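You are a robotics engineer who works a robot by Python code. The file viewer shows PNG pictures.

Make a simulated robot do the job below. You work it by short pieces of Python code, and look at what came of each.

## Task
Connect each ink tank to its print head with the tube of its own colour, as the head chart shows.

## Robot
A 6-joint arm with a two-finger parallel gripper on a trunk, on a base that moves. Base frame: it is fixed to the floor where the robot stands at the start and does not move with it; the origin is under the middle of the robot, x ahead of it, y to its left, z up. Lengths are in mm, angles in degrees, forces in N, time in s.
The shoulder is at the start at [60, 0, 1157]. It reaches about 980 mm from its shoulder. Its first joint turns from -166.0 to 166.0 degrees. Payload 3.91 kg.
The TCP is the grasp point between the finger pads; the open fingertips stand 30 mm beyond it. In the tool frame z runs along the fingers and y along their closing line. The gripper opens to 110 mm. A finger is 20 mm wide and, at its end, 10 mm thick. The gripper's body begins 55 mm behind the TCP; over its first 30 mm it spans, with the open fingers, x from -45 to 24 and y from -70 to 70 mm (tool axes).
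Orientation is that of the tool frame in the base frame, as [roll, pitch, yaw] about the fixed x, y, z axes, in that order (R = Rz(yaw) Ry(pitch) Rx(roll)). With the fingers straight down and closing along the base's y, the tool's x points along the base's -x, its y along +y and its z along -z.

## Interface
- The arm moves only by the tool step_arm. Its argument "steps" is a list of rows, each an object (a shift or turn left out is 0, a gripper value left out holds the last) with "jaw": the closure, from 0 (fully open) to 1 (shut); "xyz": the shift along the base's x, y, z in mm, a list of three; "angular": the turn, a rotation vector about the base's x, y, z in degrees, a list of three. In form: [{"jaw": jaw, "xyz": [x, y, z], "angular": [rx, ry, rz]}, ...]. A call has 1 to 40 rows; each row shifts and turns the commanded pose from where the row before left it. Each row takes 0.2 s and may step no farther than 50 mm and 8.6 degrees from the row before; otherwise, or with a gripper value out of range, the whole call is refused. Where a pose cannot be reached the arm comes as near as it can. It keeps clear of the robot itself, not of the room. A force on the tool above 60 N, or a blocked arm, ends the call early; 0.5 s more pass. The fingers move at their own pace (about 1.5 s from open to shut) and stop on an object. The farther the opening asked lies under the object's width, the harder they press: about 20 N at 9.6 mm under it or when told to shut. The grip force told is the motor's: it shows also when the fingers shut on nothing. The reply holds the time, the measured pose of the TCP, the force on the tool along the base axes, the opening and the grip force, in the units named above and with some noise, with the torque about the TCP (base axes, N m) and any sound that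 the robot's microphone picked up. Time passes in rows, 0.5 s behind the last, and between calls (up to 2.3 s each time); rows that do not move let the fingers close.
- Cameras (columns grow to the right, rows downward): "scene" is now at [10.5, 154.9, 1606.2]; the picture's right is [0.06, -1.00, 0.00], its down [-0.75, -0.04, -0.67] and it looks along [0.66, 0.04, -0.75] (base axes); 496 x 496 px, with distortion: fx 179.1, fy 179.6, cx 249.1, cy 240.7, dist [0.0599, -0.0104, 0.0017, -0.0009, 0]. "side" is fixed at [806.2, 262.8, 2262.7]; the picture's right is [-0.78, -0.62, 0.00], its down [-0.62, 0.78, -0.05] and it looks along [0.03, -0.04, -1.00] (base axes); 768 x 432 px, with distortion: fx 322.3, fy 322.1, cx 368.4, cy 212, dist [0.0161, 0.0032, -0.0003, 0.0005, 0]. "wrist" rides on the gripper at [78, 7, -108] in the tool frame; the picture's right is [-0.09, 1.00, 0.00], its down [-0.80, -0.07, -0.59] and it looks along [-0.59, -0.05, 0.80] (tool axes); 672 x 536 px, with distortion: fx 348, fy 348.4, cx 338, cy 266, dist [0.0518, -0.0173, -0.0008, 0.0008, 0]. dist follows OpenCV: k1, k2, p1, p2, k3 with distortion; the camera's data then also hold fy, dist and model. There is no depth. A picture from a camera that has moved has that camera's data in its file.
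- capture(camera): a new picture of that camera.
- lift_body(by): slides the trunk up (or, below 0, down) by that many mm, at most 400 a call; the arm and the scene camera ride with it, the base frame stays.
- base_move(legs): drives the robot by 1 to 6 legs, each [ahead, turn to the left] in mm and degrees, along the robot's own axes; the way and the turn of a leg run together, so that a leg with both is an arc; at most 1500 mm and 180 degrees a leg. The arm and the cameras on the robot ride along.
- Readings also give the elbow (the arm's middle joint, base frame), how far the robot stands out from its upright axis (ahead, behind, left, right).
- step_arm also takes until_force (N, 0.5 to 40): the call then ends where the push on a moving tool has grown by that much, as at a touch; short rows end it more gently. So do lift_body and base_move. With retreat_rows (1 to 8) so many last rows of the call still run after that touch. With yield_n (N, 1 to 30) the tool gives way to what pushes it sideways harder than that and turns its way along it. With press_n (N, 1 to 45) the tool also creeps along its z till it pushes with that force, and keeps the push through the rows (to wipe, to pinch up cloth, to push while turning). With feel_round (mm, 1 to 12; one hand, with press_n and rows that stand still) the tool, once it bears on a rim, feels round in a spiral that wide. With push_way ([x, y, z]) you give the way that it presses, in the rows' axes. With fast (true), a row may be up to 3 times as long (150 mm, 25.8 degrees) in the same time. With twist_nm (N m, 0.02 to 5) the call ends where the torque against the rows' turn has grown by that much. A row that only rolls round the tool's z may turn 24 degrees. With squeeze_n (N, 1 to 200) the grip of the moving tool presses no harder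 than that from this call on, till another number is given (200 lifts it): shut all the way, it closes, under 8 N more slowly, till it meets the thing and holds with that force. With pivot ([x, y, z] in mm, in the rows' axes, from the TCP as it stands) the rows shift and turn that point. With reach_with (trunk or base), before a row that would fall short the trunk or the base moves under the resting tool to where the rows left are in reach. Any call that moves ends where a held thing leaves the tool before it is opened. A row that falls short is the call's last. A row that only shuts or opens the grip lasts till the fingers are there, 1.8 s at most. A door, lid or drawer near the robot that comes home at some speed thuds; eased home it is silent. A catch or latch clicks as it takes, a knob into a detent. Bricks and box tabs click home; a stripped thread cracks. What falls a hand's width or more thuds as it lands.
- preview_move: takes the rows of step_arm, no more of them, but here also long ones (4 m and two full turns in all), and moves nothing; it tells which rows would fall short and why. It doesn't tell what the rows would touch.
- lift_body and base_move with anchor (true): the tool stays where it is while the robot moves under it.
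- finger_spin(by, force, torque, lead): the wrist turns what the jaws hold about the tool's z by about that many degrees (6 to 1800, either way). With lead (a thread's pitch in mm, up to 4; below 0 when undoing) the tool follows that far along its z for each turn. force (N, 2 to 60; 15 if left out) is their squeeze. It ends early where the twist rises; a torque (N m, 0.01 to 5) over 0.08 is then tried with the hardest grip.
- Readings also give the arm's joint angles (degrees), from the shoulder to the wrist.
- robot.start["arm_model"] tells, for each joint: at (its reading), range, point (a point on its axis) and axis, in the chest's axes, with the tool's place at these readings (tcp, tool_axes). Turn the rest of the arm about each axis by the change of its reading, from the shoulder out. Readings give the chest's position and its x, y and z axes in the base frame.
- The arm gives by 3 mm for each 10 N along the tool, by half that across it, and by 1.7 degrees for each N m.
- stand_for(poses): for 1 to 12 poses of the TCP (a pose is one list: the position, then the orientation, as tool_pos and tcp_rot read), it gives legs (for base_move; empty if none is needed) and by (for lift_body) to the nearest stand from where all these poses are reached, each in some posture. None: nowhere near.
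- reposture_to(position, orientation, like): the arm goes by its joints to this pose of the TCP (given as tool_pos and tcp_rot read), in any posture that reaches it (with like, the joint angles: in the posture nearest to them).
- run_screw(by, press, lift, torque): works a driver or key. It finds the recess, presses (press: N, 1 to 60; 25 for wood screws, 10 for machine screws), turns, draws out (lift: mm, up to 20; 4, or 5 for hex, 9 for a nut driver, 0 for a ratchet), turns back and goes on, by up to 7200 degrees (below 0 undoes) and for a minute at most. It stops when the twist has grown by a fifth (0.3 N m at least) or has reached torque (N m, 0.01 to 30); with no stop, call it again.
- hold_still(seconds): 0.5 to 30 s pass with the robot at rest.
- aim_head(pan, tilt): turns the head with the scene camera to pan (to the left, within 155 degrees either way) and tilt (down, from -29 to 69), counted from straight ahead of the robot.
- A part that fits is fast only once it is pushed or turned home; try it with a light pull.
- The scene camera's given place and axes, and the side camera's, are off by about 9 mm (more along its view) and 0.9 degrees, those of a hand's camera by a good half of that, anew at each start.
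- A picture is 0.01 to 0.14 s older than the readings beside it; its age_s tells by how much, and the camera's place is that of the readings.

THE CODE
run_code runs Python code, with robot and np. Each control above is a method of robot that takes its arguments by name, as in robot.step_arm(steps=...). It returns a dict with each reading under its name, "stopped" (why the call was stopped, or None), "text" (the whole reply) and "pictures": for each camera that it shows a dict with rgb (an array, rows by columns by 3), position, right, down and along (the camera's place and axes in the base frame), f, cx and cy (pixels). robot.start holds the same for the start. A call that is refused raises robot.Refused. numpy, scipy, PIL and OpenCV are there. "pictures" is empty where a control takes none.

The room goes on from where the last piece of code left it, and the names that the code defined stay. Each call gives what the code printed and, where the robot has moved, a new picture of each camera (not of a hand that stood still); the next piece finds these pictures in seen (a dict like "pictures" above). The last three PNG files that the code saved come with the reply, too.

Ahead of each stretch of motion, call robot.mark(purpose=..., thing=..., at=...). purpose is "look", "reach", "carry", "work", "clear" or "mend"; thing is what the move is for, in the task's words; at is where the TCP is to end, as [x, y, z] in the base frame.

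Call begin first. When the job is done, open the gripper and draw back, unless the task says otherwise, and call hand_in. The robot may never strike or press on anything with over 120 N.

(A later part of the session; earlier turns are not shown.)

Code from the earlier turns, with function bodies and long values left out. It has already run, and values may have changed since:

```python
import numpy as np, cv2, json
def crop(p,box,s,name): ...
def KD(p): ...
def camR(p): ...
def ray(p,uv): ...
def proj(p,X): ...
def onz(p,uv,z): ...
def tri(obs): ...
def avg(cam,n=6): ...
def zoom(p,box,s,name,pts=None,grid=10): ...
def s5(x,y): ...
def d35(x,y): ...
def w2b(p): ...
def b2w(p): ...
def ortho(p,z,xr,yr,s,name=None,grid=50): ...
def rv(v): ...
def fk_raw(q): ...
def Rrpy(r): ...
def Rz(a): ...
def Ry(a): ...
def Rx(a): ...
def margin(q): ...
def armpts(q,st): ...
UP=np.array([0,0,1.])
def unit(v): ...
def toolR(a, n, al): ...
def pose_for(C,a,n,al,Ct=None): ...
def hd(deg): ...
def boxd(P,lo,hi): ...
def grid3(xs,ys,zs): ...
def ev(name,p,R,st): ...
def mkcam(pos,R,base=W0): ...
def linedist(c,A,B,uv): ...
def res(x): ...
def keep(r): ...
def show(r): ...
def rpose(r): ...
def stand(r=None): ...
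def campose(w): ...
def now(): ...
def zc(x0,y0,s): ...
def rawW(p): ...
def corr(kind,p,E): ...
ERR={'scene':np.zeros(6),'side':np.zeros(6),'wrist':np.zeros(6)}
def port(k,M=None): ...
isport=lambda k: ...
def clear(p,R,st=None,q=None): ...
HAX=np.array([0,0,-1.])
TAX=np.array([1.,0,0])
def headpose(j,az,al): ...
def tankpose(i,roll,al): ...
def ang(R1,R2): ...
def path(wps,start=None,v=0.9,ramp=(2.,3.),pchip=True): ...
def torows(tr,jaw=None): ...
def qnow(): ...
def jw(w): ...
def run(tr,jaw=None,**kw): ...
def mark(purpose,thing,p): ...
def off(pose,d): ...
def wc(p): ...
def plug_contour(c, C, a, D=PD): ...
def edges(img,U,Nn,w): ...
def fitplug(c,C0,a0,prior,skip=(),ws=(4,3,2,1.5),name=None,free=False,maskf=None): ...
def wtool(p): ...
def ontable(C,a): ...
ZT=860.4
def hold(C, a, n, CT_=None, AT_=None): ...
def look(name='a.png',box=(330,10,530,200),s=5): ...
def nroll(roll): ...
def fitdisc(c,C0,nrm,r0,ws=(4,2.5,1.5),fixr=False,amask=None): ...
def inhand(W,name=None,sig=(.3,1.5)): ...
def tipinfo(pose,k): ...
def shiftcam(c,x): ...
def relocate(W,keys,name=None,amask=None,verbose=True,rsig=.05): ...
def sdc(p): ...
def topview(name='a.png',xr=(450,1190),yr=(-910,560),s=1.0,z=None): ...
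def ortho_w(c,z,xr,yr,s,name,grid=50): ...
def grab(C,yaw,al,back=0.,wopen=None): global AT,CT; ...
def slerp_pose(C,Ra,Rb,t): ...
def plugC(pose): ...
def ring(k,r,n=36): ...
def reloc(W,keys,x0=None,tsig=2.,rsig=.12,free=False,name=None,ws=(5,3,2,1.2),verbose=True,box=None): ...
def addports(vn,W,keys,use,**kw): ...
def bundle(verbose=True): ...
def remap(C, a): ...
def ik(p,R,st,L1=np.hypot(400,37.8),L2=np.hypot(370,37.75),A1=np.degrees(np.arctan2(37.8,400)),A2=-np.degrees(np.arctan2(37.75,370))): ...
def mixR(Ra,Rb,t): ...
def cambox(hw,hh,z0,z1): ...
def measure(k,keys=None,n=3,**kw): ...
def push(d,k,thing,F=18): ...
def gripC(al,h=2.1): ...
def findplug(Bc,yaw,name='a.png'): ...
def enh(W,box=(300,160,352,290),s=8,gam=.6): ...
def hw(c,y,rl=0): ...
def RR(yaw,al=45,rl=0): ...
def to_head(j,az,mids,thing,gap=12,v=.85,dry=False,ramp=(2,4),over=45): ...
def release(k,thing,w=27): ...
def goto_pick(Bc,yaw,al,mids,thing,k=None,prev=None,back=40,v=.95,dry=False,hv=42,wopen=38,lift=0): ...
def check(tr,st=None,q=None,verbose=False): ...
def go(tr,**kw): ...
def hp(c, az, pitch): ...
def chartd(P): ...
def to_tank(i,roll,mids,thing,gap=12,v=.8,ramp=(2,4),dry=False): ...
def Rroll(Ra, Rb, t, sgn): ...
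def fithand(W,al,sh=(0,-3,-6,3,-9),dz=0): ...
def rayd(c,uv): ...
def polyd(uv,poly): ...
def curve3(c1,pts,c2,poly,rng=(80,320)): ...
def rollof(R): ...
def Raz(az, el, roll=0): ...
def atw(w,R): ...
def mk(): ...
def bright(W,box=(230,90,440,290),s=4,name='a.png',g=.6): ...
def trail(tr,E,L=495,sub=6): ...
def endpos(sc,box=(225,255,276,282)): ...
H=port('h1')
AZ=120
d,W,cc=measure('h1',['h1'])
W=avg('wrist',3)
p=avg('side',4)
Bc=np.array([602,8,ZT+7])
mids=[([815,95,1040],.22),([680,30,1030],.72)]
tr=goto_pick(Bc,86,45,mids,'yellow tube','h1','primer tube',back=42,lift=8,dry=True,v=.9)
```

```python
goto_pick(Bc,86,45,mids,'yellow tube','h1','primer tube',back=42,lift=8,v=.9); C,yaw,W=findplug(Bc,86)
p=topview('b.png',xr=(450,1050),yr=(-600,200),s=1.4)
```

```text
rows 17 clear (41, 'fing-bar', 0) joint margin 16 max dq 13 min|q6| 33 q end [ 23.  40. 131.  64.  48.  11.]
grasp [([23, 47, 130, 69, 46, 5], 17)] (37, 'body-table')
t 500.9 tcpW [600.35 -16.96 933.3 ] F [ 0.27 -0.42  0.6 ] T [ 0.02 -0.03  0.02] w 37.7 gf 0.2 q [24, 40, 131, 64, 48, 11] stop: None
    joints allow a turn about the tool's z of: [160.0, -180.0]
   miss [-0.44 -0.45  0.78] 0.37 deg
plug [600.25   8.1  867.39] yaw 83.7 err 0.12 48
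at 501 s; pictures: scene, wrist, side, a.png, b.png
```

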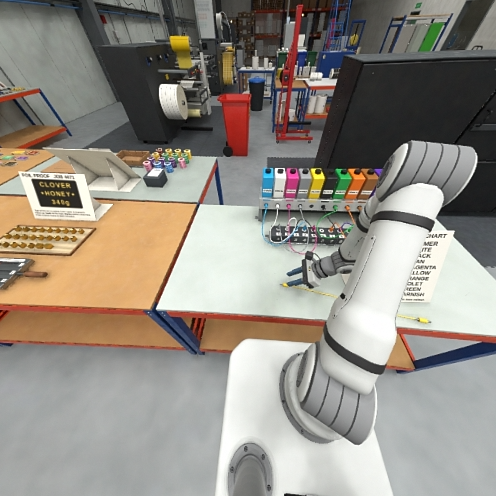

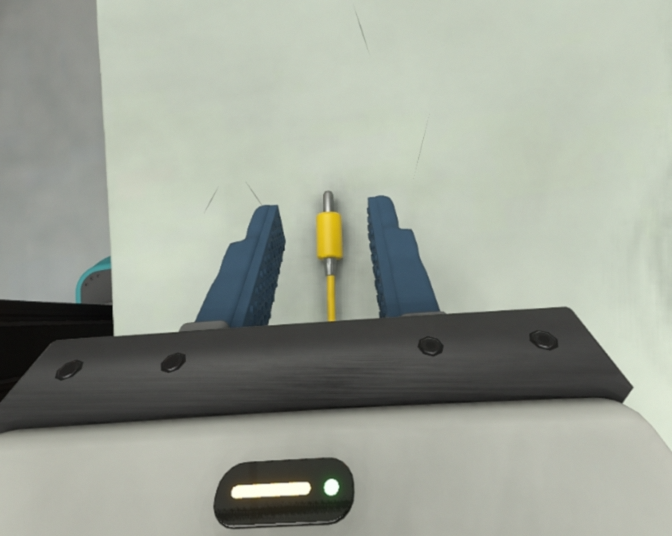

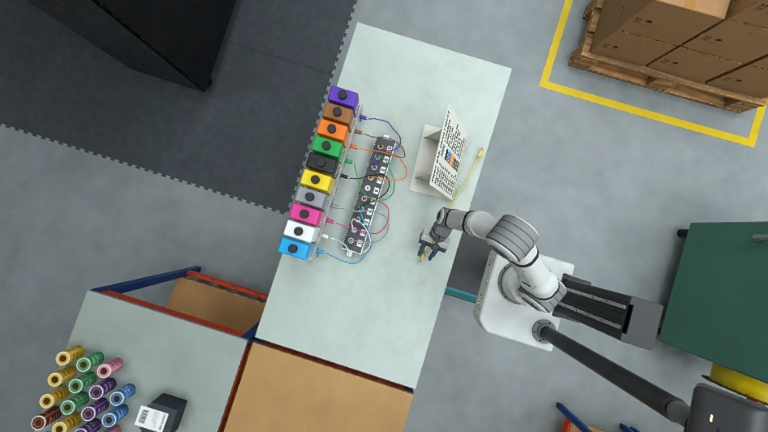

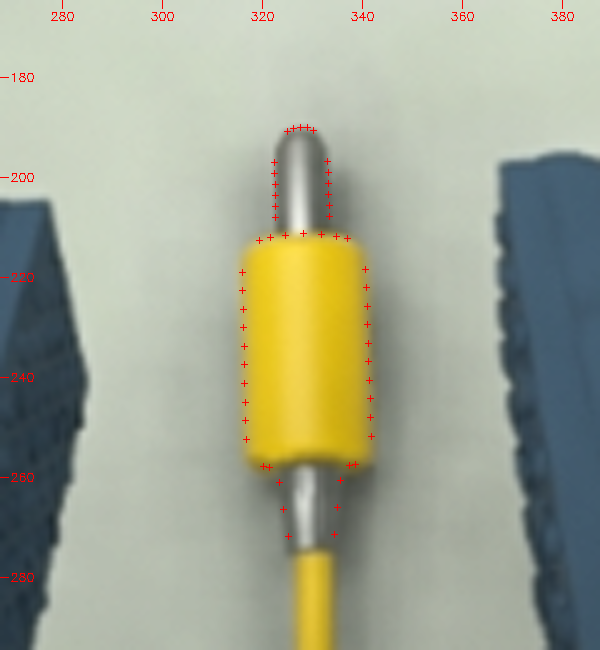

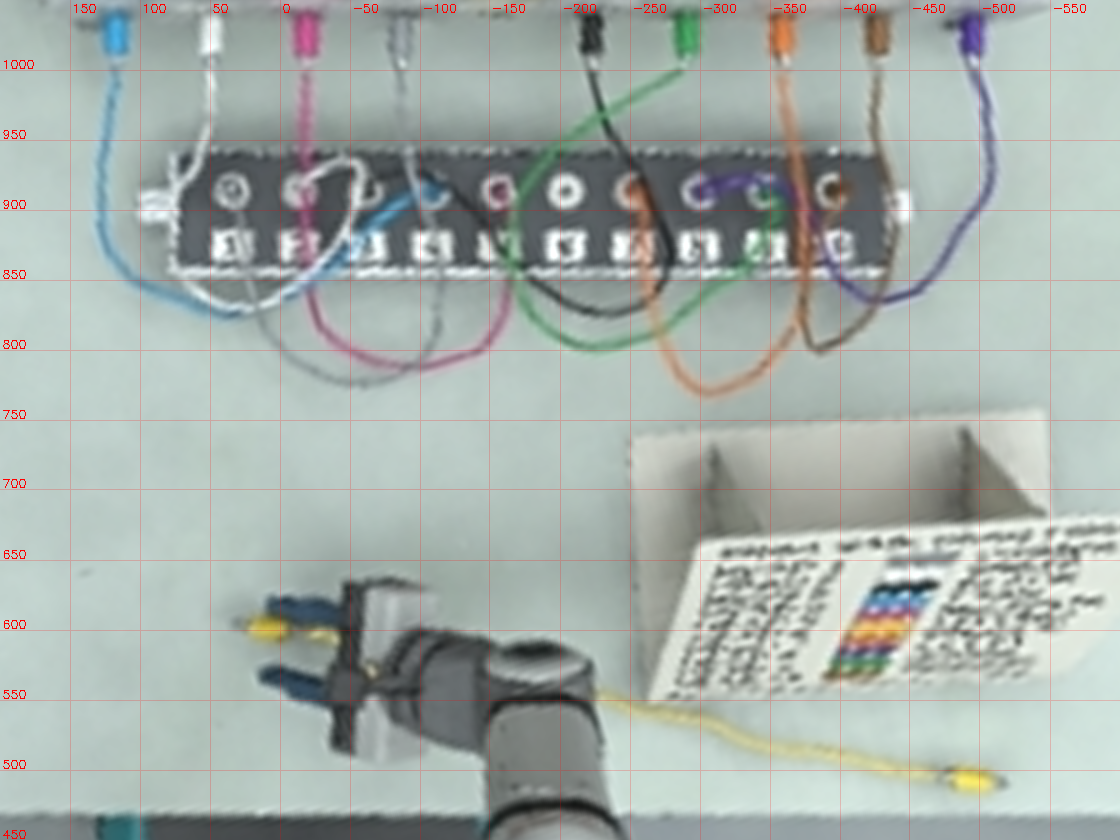

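```python
W=grab(C,84.5,45,back=0.3); CT,AT=fithand(W,45)
wps=[hw([598,40,878],86),hw([594,130,905],88),hw([594,235,975],88),hw([606,268,1130],86),hw([630,240,1280],80,-3),hw([664,160,1342],63,-6),hw([682,88,1385],48,-8)]
tr=path(wps,v=.62,ramp=(2,8)); q=check(tr,verbose=True); print(trail(tr,[492,-496]).round(0)[::2])
```

```text
t 505.3 tcpW [597.4  -12.93 889.4 ] F [-0.52  1.16  0.8 ] T [-0.01  0.01  0.01] w 13.9 gf 20.6 q [23, 47, 130, 71, 46, 4] stop: None
    joints allow a turn about the tool's z of: [170.0, -170.0]
    a touch in row 15; it went on from row 17
corner z 861.1 CT [-1.36  0.27 31.82] AT [ 0.71 -0.01  0.71] e 0.11 24 front gap 5.5
corner z 861.1 CT [-1.36  0.26 31.83] AT [ 0.71 -0.    0.71] e 0.11 24 front gap 5.5
0 [598.  -6. 892.] [ 22.  46. 131.  71.  46.   4.] (39, 'body-table')
1 [596.  15. 900.] [ 19.  45. 132.  73.  46.   4.] (47, 'body-table')
2 [595.  45. 909.] [ 14.  43. 134.  76.  45.   4.] (56, 'body-table')
3 [594.  74. 917.] [ 10.  42. 135.  80.  45.   4.] (64, 'body-table')
4 [593. 103. 926.] [  5.  40. 136.  84.  45.   6.] (73, 'body-table')
5 [593. 131. 939.] [  0.  38. 136.  87.  45.   8.] (85, 'body-table')
6 [593. 159. 952.] [ -4.  36. 137.  89.  44.  11.] (99, 'body-table')
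7 [593. 185. 968.] [ -8.  33. 137.  90.  44.  15.] (115, 'body-table')
8 [593. 207. 989.] [-12.  30. 136.  90.  43.  20.] (136, 'body-table')
9 [ 593.  221. 1016.] [-14.  26. 136.  88.  42.  27.] (163, 'body-table')
10 [ 595.  231. 1045.] [-16.  21. 135.  84.  42.  34.] (192, 'body-table')
11 [ 597.  238. 1075.] [-17.  17. 134.  79.  42.  42.] (222, 'body-table')
12 [ 600.  243. 1105.] [-17.  14. 132.  75.  43.  49.] (252, 'body-table')
13 [ 602.  246. 1135.] [-18.  10. 130.  70.  44.  57.] (282, 'body-table')
14 [ 606.  246. 1166.] [-18.   7. 128.  65.  46.  64.] (311, 'upper-table')
15 [ 609.  244. 1196.] [-17.   5. 125.  60.  49.  71.] (311, 'upper-table')
16 [ 613.  240. 1226.] [-16.   3. 123.  56.  52.  77.] (311, 'upper-table')
17 [ 617.  234. 1256.] [-15.   1. 119.  53.  56.  82.] (311, 'upper-table')
18 [ 623.  225. 1285.] [-14.  -1. 116.  51.  58.  87.] (311, 'upper-table')
19 [ 630.  214. 1312.] [-12.  -2. 114.  49.  60.  93.] (311, 'upper-table')
20 [ 639.  192. 1332.] [ -9.  -4. 112.  48.  62.  98.] (311, 'upper-table')
21 [ 648.  168. 1348.] [ -6.  -5. 111.  47.  63. 102.] (311, 'upper-table')
22 [ 655.  144. 1362.] [ -3.  -6. 109.  46.  64. 105.] (311, 'upper-table')
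23 [ 660.  125. 1375.] [ -1.  -7. 108.  46.  64. 108.] (311, 'upper-table')
24 [ 663.  109. 1386.] [  2.  -7. 107.  45.  65. 111.] (311, 'upper-table')
25 [ 666.   95. 1394.] [  3.  -8. 106.  45.  65. 113.] (311, 'upper-table')
26 [ 668.   84. 1401.] [  5.  -8. 106.  44.  65. 115.] (311, 'upper-table')
27 [ 669.   76. 1405.] [  6.  -8. 105.  44.  65. 116.] (311, 'upper-table')
28 [ 670.   72. 1407.] [  6.  -8. 105.  44.  65. 117.] (311, 'upper-table')
29 [ 670.   70. 1408.] [  7.  -8. 105.  44.  66. 117.] (311, 'upper-table')
rows 30 clear (39, 'body-table', 0) joint margin 10 max dq 8 min|q6| 42 q end [  7.  -8. 105.  44.  66. 117.]
[[ 600.   15.  869.  493. -492.]
 [ 596.   66.  886.  503. -441.]
 [ 594.  125.  903.  514. -381.]
 [ 594.  180.  929.  523. -321.]
 [ 594.  229.  965.  531. -262.]
 [ 596.  252. 1022.  537. -217.]
 [ 601.  264. 1082.  543. -173.]
 [ 607.  268. 1142.  549. -129.]
 [ 614.  261. 1203.  557.  -85.]
 [ 625.  247. 1262.  566.  -35.]
 [ 644.  213. 1309.  576.    3.]
 [ 663.  165. 1339.  588.   29.]
 [ 673.  128. 1362.  660.  108.]
 [ 679.  103. 1377.  664.   84.]
 [ 682.   90. 1384.  666.   72.]]
at 505 s; pictures: scene, wrist, side, a.png
```

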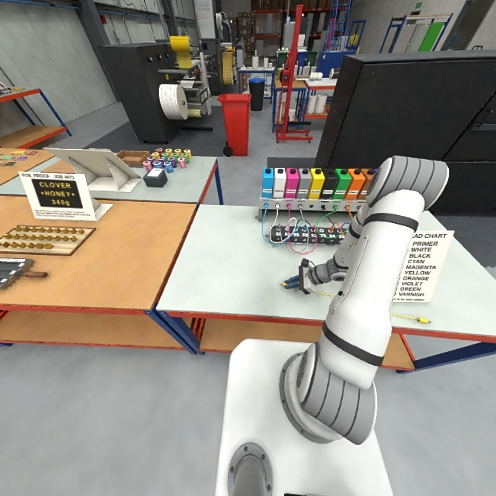

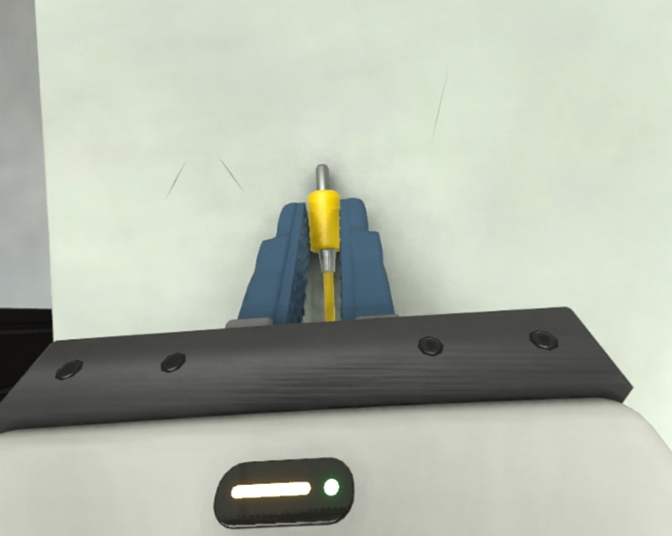

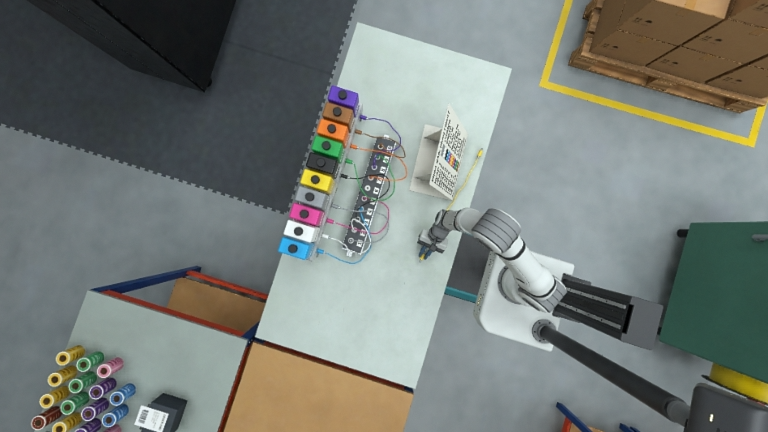

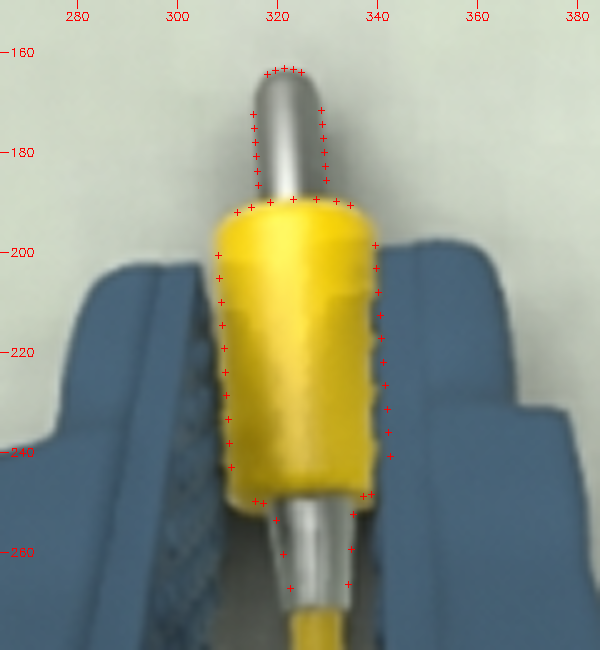

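```python
mark('carry','yellow tube',tr[-1][0]); go(tr)
sd=robot.capture(camera='side')['pictures']['side']; ortho_w(sdc(sd),ZT+7,(450,850),(-600,250),1.2,'a.png')
sc=robot.capture(camera='scene')['pictures']['scene']; zoom(sc,(240,210,330,310),7,'b.png')
T=port('t5'); RL=-14
wps=[hw([712,55,1335],35,-10),hw([775,-5,1255],22,-12),hw([860,-80,1150],10,-13),hw([928,-132,1052],2,-14),hold(T+[-62,1,8],TAX,nroll(RL)),hold(T-[39,0,0],TAX,nroll(RL))]
tr=path(wps,v=.65,ramp=(4,4)); check(tr,verbose=True)
```

```text
rows 30 clear (39, 'body-table', 0) joint margin 10 max dq 8 min|q6| 42 q end [  7.  -8. 105.  44.  66. 117.]
t 511.7 tcpW [ 671.05   70.99 1408.  ] F [0.57 0.1  0.8 ] T [ 0.   -0.02  0.  ] w 13.9 gf 20.0 q [6, -8, 105, 44, 66, 117] stop: None
    joints allow a turn about the tool's z of: [50.0, -290.0]
   miss [0.69 1.07 1.  ] 0.29 deg
0 [ 672.   70. 1407.] [  7.  -8. 105.  44.  65. 117.] (311, 'upper-table')
1 [ 675.   65. 1399.] [  7.  -8. 106.  44.  63. 118.] (311, 'upper-table')
2 [ 681.   58. 1387.] [  7.  -8. 108.  44.  60. 119.] (311, 'upper-table')
3 [ 690.   47. 1369.] [  8.  -8. 110.  45.  56. 120.] (307, 'body-chart')
4 [ 704.   32. 1346.] [  9.  -6. 112.  46.  51. 121.] (280, 'body-chart')
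5 [ 720.   16. 1324.] [ 10.  -4. 114.  48.  47. 120.] (253, 'body-chart')
6 [ 737.    0. 1303.] [ 11.  -1. 114.  50.  44. 118.] (228, 'body-chart')
7 [ 754.  -15. 1282.] [ 13.   2. 114.  52.  41. 116.] (203, 'body-chart')
8 [ 771.  -30. 1260.] [ 14.   6. 114.  55.  38. 114.] (180, 'body-chart')
9 [ 788.  -45. 1238.] [ 14.   9. 113.  58.  35. 112.] (160, 'body-chart')
10 [ 806.  -60. 1217.] [ 15.  13. 112.  61.  33. 109.] (142, 'body-chart')
11 [ 823.  -75. 1195.] [ 16.  16. 111.  65.  31. 106.] (124, 'body-chart')
12 [ 840.  -89. 1173.] [ 16.  20. 109.  69.  29. 103.] (108, 'body-chart')
13 [ 856. -103. 1150.] [ 17.  24. 108.  73.  27. 100.] (96, 'body-chart')
14 [ 873. -116. 1126.] [ 18.  28. 105.  76.  26.  97.] (91, 'body-chart')
15 [ 889. -128. 1102.] [ 18.  32. 103.  80.  25.  94.] (88, 'wrist-chart')
16 [ 905. -138. 1077.] [ 18.  36. 100.  84.  24.  91.] (72, 'wrist-chart')
17 [ 919. -144. 1050.] [18. 40. 98. 89. 22. 87.] (62, 'wrist-chart')
18 [ 933. -147. 1026.] [18. 43. 95. 92. 22. 85.] (60, 'wrist-chart')
19 [ 949. -149. 1015.] [17. 46. 92. 91. 22. 87.] (69, 'wrist-chart')
20 [ 960. -149. 1012.] [17. 48. 89. 88. 21. 89.] (64, 'fing-rack')
21 [ 964. -150. 1011.] [17. 48. 89. 88. 21. 90.] (60, 'fing-rack')
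rows 22 clear (60, 'wrist-chart', 18) joint margin 33 max dq 5 min|q6| 21 q end [17. 48. 89. 88. 21. 90.]
at 514 s; pictures: scene, wrist, side, a.png, b.png
```

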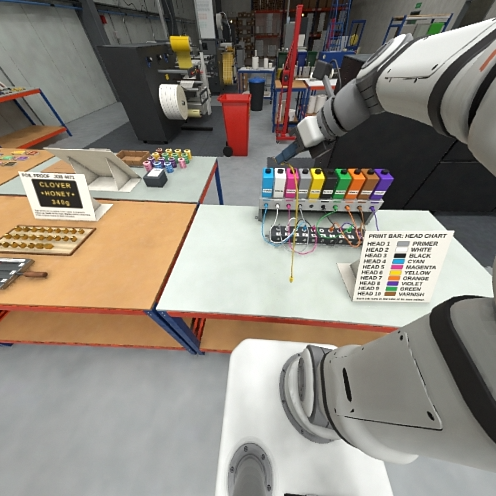

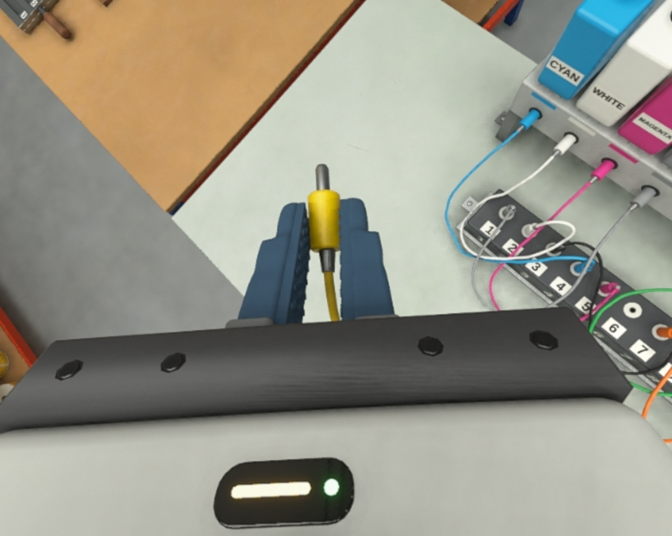

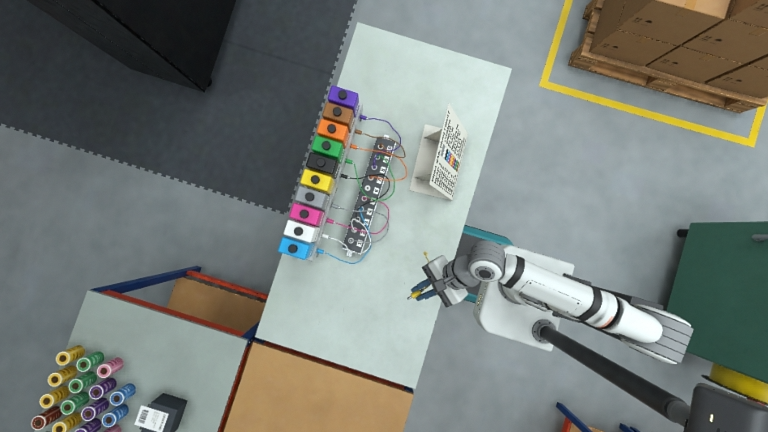

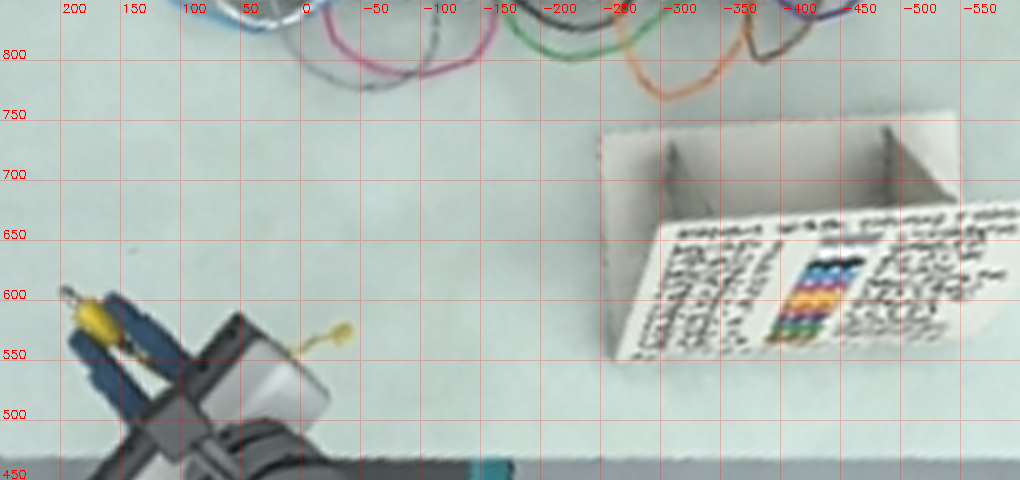

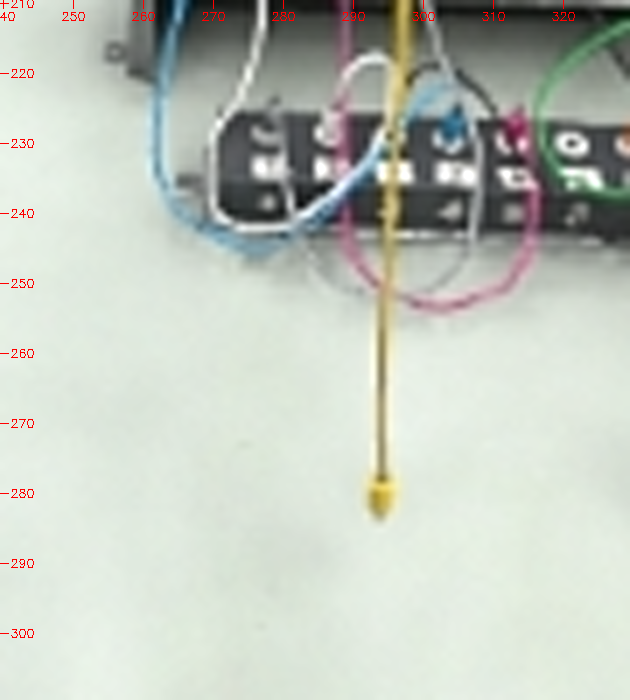

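```python
def ypos():
    sc=robot.capture(camera='scene')['pictures']['scene']; im=np.asarray(sc['rgb'],float)[258:305,255:330]
    m=(im[...,0]-im[...,2]>70)&(im[...,1]-im[...,2]>50); ys,xs=np.nonzero(m); k=ys>=ys.max()-4
    return onz(corr('scene',sc,ERR),(xs[k].mean()+255,ys[k].mean()+258),915.)[0].round()
e1=ypos(); robot.hold_still(seconds=0.6); e2=ypos(); print(e1,e2)
if np.linalg.norm(e1-e2)<45 and e2[1]>-50:
    tr=path(wps,v=.65,ramp=(4,4))
    mark('carry','yellow tube',hold(T-[12.3,0,0],TAX,nroll(RL))[0]); go(tr)
    d,W,cc=measure('t5',['t5'])
    p=topview('b.png',xr=(450,1050),yr=(-400,330),s=1.4)
```

```text
[617.  17. 915.] [621.  21. 915.]
rows 22 clear (60, 'wrist-chart', 18) joint margin 33 max dq 5 min|q6| 21 q end [17. 48. 89. 88. 21. 90.]
t 522.9 tcpW [ 963.39 -150.29 1008.  ] F [ 0.06 -0.67  0.  ] T [-0.02 -0.06  0.05] w 13.9 gf 20.4 q [17, 48, 89, 88, 21, 90] stop: None
    joints allow a turn about the tool's z of: [80.0, -260.0]
   miss [ 0.59  1.18 -1.09] 0.09 deg
t5:36/36 
   shift [ 0.35 -0.74  0.26 -0.01  0.01 -0.02 -0.   -0.  ] sd [0.49 0.38 0.59]
   tip-port [-11.07   0.47  -0.78] tilt 0.2 | in hand moved [ 0.07 -0.29  0.07] [-0.  0.  0.] 0.14
at 523 s; pictures: scene, wrist, side, b.png
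```

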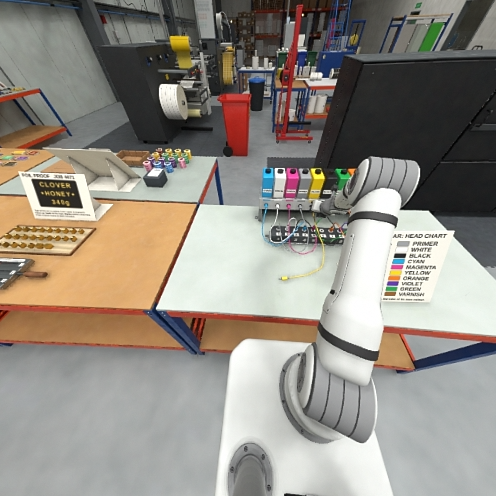

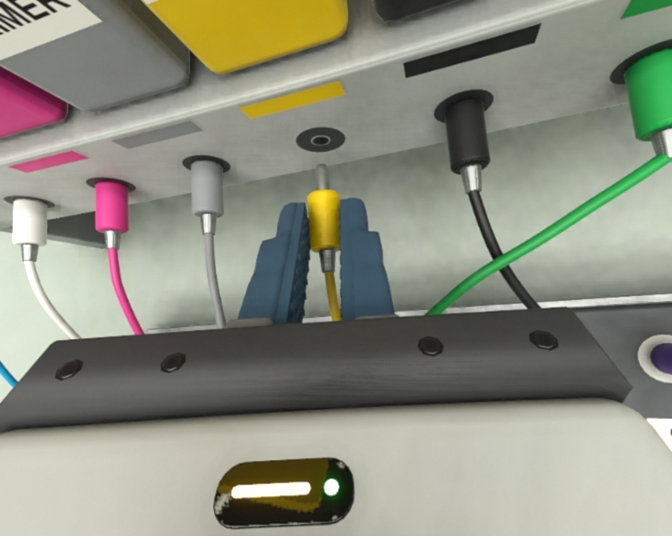

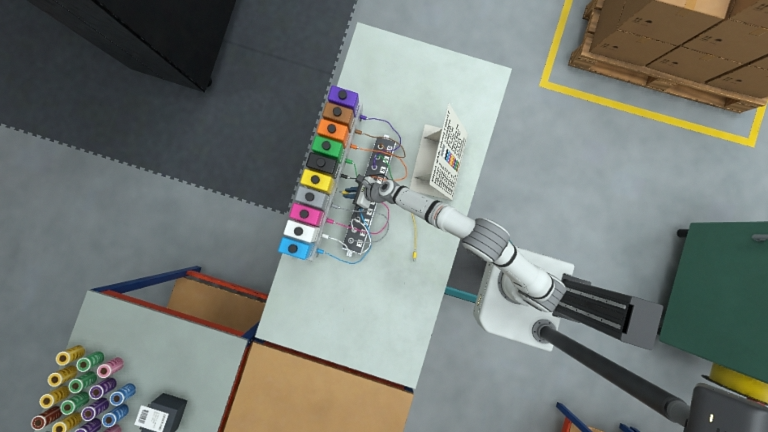

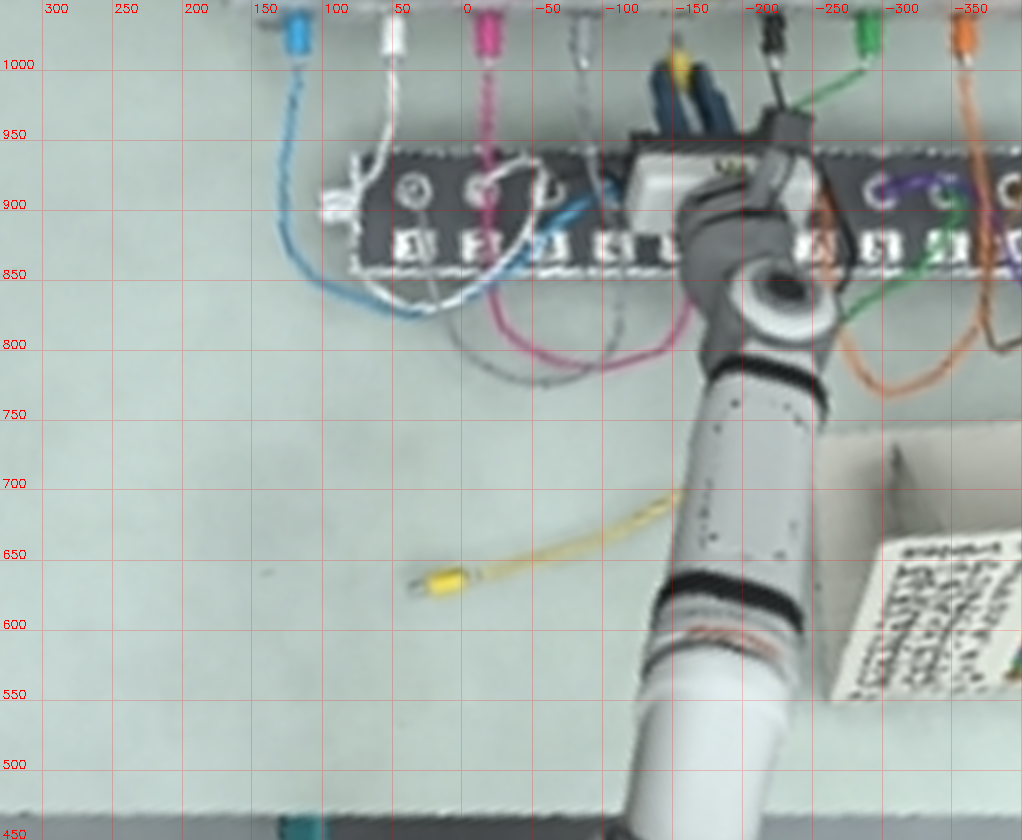

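```python
r=push(d,'t5','yellow tube')
p=topview('b.png',xr=(550,1050),yr=(-350,150),s=2)
for az in (135,142,148,154): ev('h6 %d'%az,*headpose(6,az,45),stand())
```

```text
t 526.7 tcpW [ 990.8  -150.37 1010.7 ] F [1.96 0.64 0.9 ] T [ 0.02 -0.02  0.05] w 13.9 gf 20.2 q [16, 51, 82, 79, 21, 100] stop: None
    mean force: [1.34, 1.15, 0.5]
    joints allow a turn about the tool's z of: [70.0, -270.0]
    a touch in row 14; it went on from row 17
    heard: snap
h6 135 [([7, 50, 98, -103, 27, 133], 39), ([7, 50, 98, 77, -27, -47], 49)] (33, 'fing-bar')
h6 142 [([9, 49, 101, -116, 23, 140], 32), ([9, 49, 101, 64, -23, -40], 46)] (33, 'fing-bar')
h6 148 [([11, 48, 102, -130, 20, 148], 24), ([11, 48, 102, 50, -20, -32], 45)] (33, 'fing-bar')
h6 154 [([13, 48, 103, -147, 18, 158], 14), ([13, 48, 103, 33, -18, -22], 44)] (33, 'fing-bar')
at 527 s; pictures: scene, wrist, side, b.png
```

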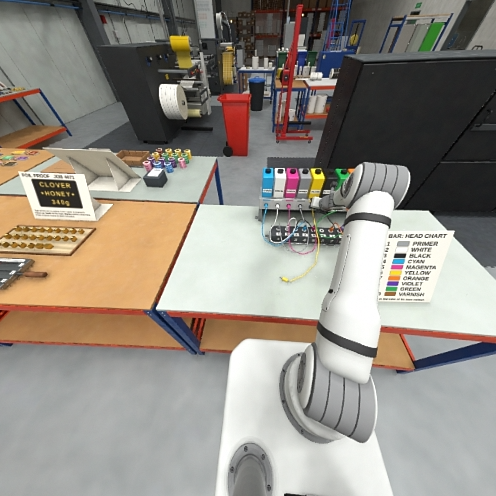

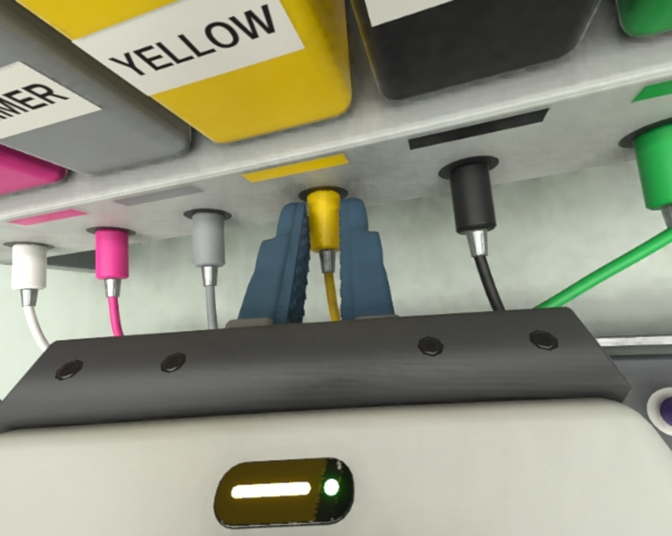

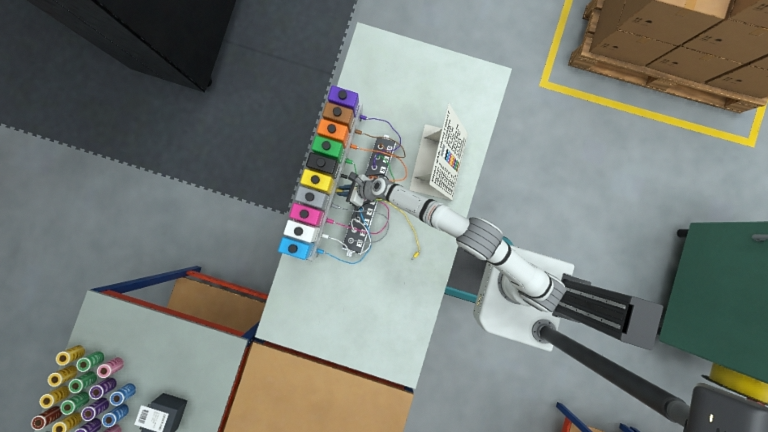

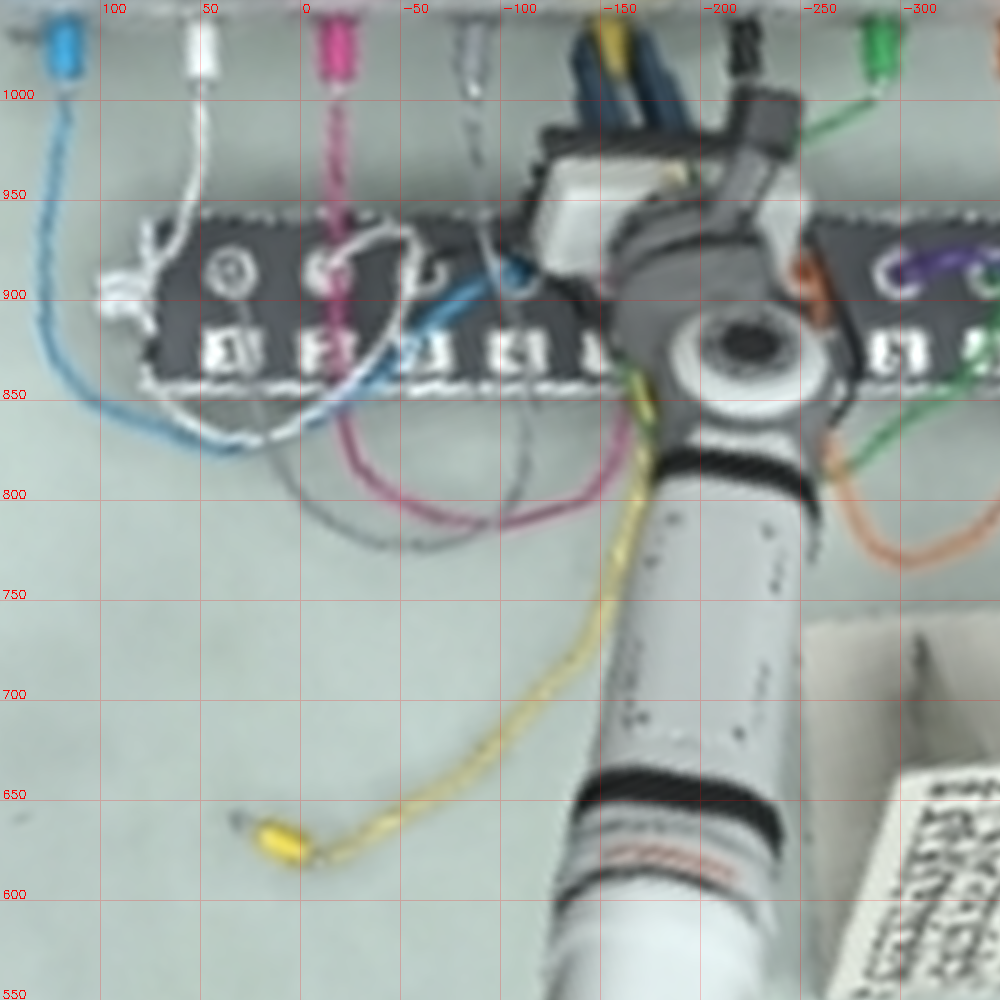

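```python
Bc=np.array([629,9,ZT+7]); s=now(); g=pose_for(Bc,hd(70),UP,45)
mids=[([880,-105,1085],.16),([730,-20,1050],.66)]
tr=goto_pick(Bc,70,45,mids,'yellow tube','t5','yellow tube',back=42,lift=8,dry=True,v=.9); q=check(tr,verbose=True)
```

```text
rows 15 clear (39, 'fing-rack', 0) joint margin 12 max dq 10 min|q6| 21 q end [ 23.  39. 135.  82.  46.   8.]
grasp [([22, 46, 133, 88, 45, 1], 14)] (37, 'body-table')
0 [ 985. -152. 1021.] [ 17.  50.  83.  78.  21. 101.] (39, 'fing-rack')
1 [ 965. -156. 1045.] [ 17.  45.  88.  77.  22. 101.] (62, 'fing-rack')
2 [ 933. -145. 1068.] [18. 40. 95. 81. 23. 96.] (79, 'wrist-chart')
3 [ 901. -120. 1082.] [ 17.  35. 101.  84.  26.  88.] (78, 'wrist-chart')
4 [ 868.  -97. 1085.] [ 17.  31. 107.  86.  29.  79.] (76, 'wrist-chart')
5 [ 836.  -75. 1082.] [ 17.  29. 113.  88.  33.  71.] (75, 'wrist-chart')
6 [ 806.  -54. 1075.] [ 17.  27. 117.  88.  36.  63.] (77, 'wrist-chart')
7 [ 777.  -36. 1067.] [ 17.  26. 121.  87.  39.  56.] (81, 'wrist-chart')
8 [ 747.  -23. 1057.] [ 17.  26. 125.  86.  41.  49.] (83, 'wrist-chart')
9 [ 716.  -19. 1043.] [ 18.  26. 128.  83.  44.  42.] (83, 'wrist-chart')
10 [ 685.  -16. 1016.] [ 20.  28. 131.  82.  46.  33.] (81, 'wrist-chart')
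11 [657. -15. 984.] [ 21.  32. 133.  82.  46.  23.] (79, 'wrist-chart')
12 [637. -14. 956.] [ 22.  36. 134.  82.  46.  15.] (76, 'wrist-chart')
13 [625. -14. 939.] [ 23.  38. 135.  82.  46.  10.] (75, 'wrist-chart')
14 [621. -14. 933.] [ 23.  39. 135.  82.  46.   8.] (74, 'wrist-chart')
rows 15 clear (39, 'fing-rack', 0) joint margin 12 max dq 10 min|q6| 21 q end [ 23.  39. 135.  82.  46.   8.]
at 527 s; pictures: none, as the robot has not moved
```

```python
goto_pick(Bc,70,45,mids,'yellow tube','t5','yellow tube',back=42,lift=8,v=.9); C,yaw,W=findplug(Bc,62)
p=topview('b.png',xr=(700,1050),yr=(-380,60),s=2.5)
```

```text
rows 15 clear (39, 'fing-rack', 0) joint margin 12 max dq 10 min|q6| 21 q end [ 23.  39. 135.  82.  46.   8.]
grasp [([22, 46, 133, 88, 45, 1], 14)] (37, 'body-table')
t 530.9 tcpW [619.2  -14.48 932.4 ] F [-0.04 -0.95  1.2 ] T [-0.04 -0.03  0.01] w 37.8 gf 0.0 q [23, 39, 135, 82, 45, 7] stop: None
    joints allow a turn about the tool's z of: [160.0, -180.0]
   miss [-1.16 -0.41 -0.08] 0.52 deg
plug [628.71   8.56 867.39] yaw 65.9 err 0.12 48
at 531 s; pictures: scene, wrist, side, a.png, b.png
```

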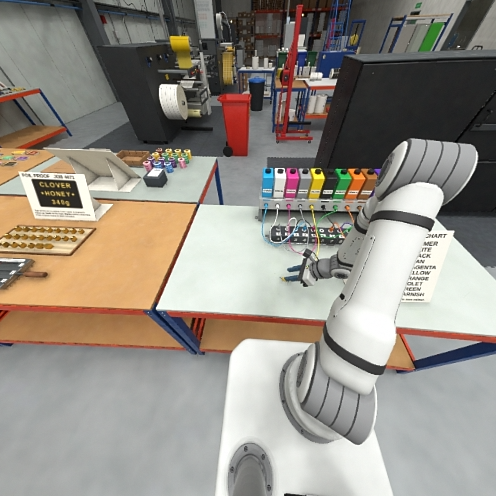

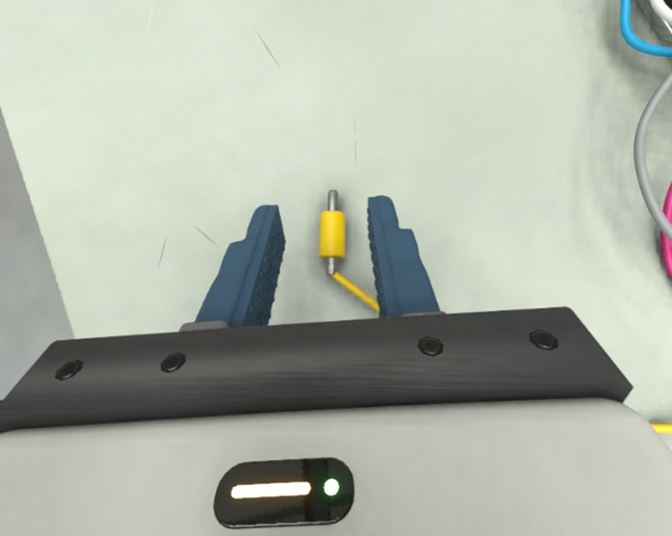

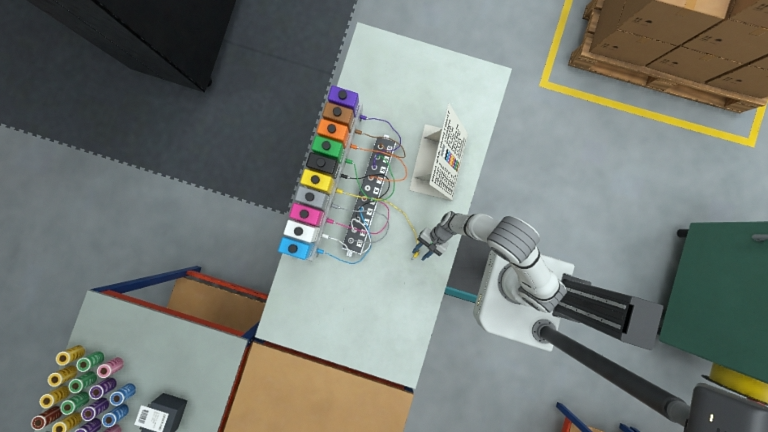

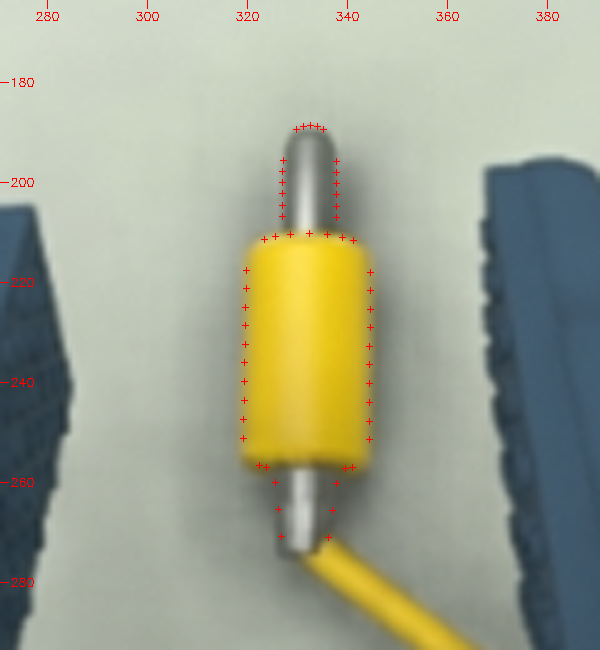

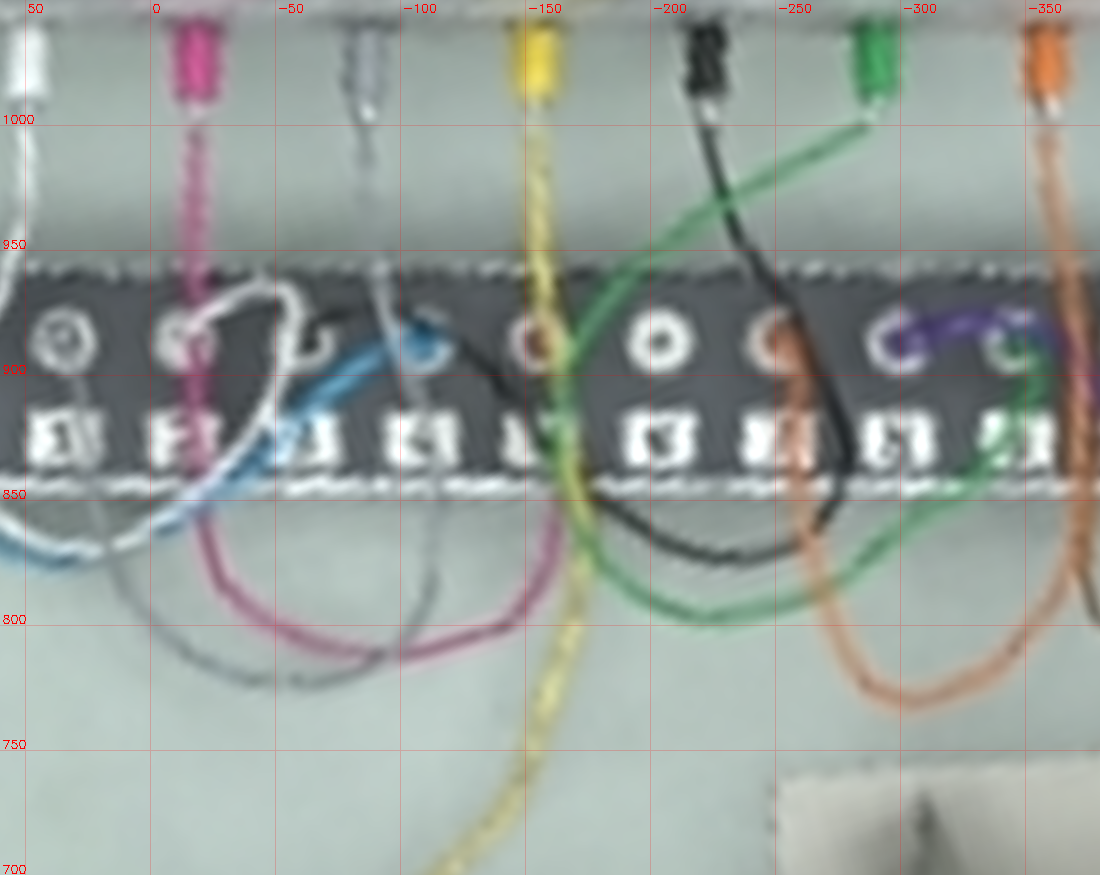

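```python
W=grab(C,67.5,45,back=0.3); CT,AT=fithand(W,45)
H=port('h6'); AZ=146
wps=[hp([633,8,925],73,4),hp([688,-30,1010],96,30),hp([800,-118,1058],125,62),hp([895,-187,1032],143,86),hp(H+[-1,1,68],AZ,90),hp(H+[0,0,38],AZ,90)]
tr=path(wps,v=.78,ramp=(2,4)); check(tr,verbose=True)
```

```text
t 535.3 tcpW [621.21 -10.11 889.  ] F [-0.13 -0.06  0.1 ] T [ 0.05 -0.02 -0.02] w 13.6 gf 19.5 q [22, 47, 134, 91, 45, -1] stop: None
    joints allow a turn about the tool's z of: [170.0, -170.0]
    a touch in row 15; it went on from row 17
corner z 861.8 CT [-1.74  0.21 31.5 ] AT [ 0.7  -0.01  0.71] e 0.08 24 front gap 5.1
corner z 861.8 CT [-1.74  0.21 31.5 ] AT [ 0.7  -0.01  0.71] e 0.08 24 front gap 5.1
0 [620.  -9. 900.] [ 22.  45. 134.  89.  45.   2.] (47, 'body-table')
1 [623. -10. 929.] [ 21.  39. 134.  82.  43.   9.] (78, 'wrist-chart')
2 [632. -12. 964.] [ 19.  33. 132.  69.  42.  22.] (82, 'wrist-chart')
3 [642. -16. 989.] [ 17.  29. 129.  57.  42.  33.] (85, 'wrist-chart')
4 [ 654.  -20. 1007.] [ 15.  27. 126.  46.  42.  42.] (92, 'wrist-chart')
5 [ 666.  -26. 1021.] [ 13.  25. 123.  36.  43.  50.] (105, 'wrist-chart')
6 [ 679.  -32. 1033.] [ 11.  25. 119.  27.  44.  55.] (121, 'wrist-chart')
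7 [ 691.  -38. 1043.] [ 10.  25. 116.  19.  45.  60.] (139, 'wrist-chart')
8 [ 705.  -46. 1053.] [  8.  25. 113.  12.  46.  62.] (137, 'body-chart')
9 [ 721.  -56. 1063.] [  7.  25. 110.   5.  47.  64.] (128, 'body-chart')
10 [ 737.  -68. 1072.] [  6.  25. 108.  -1.  47.  64.] (115, 'body-chart')
11 [ 755.  -80. 1080.] [  6.  26. 106.  -7.  46.  64.] (104, 'body-chart')
12 [ 772.  -93. 1085.] [  6.  26. 104. -12.  44.  64.] (98, 'body-chart')
13 [ 789. -106. 1088.] [  6.  27. 103. -18.  41.  64.] (97, 'body-chart')
14 [ 806. -119. 1087.] [  6.  28. 103. -25.  37.  65.] (99, 'body-chart')
15 [ 825. -133. 1083.] [  6.  29. 103. -33.  32.  68.] (103, 'body-chart')
16 [ 845. -149. 1076.] [  7.  31. 103. -43.  27.  73.] (105, 'body-chart')
17 [ 864. -164. 1066.] [  8.  33. 103. -59.  22.  84.] (102, 'body-chart')
18 [ 881. -177. 1048.] [  9.  36. 103. -84.  18. 104.] (99, 'body-chart')
19 [ 890. -183. 1016.] [  10.   40.  103. -105.   18.  124.] (102, 'fing-bar')
20 [ 892. -185.  992.] [  10.   43.  103. -115.   19.  134.] (78, 'fing-bar')
21 [ 892. -185.  978.] [  10.   45.  102. -118.   19.  137.] (64, 'fing-bar')
22 [ 892. -185.  973.] [  10.   45.  102. -119.   20.  138.] (59, 'fing-bar')
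rows 23 clear (47, 'body-table', 0) joint margin 13 max dq 25 min|q6| 18 q end [  10.   45.  102. -119.   20.  138.]
at 535 s; pictures: scene, wrist, side, a.png
```

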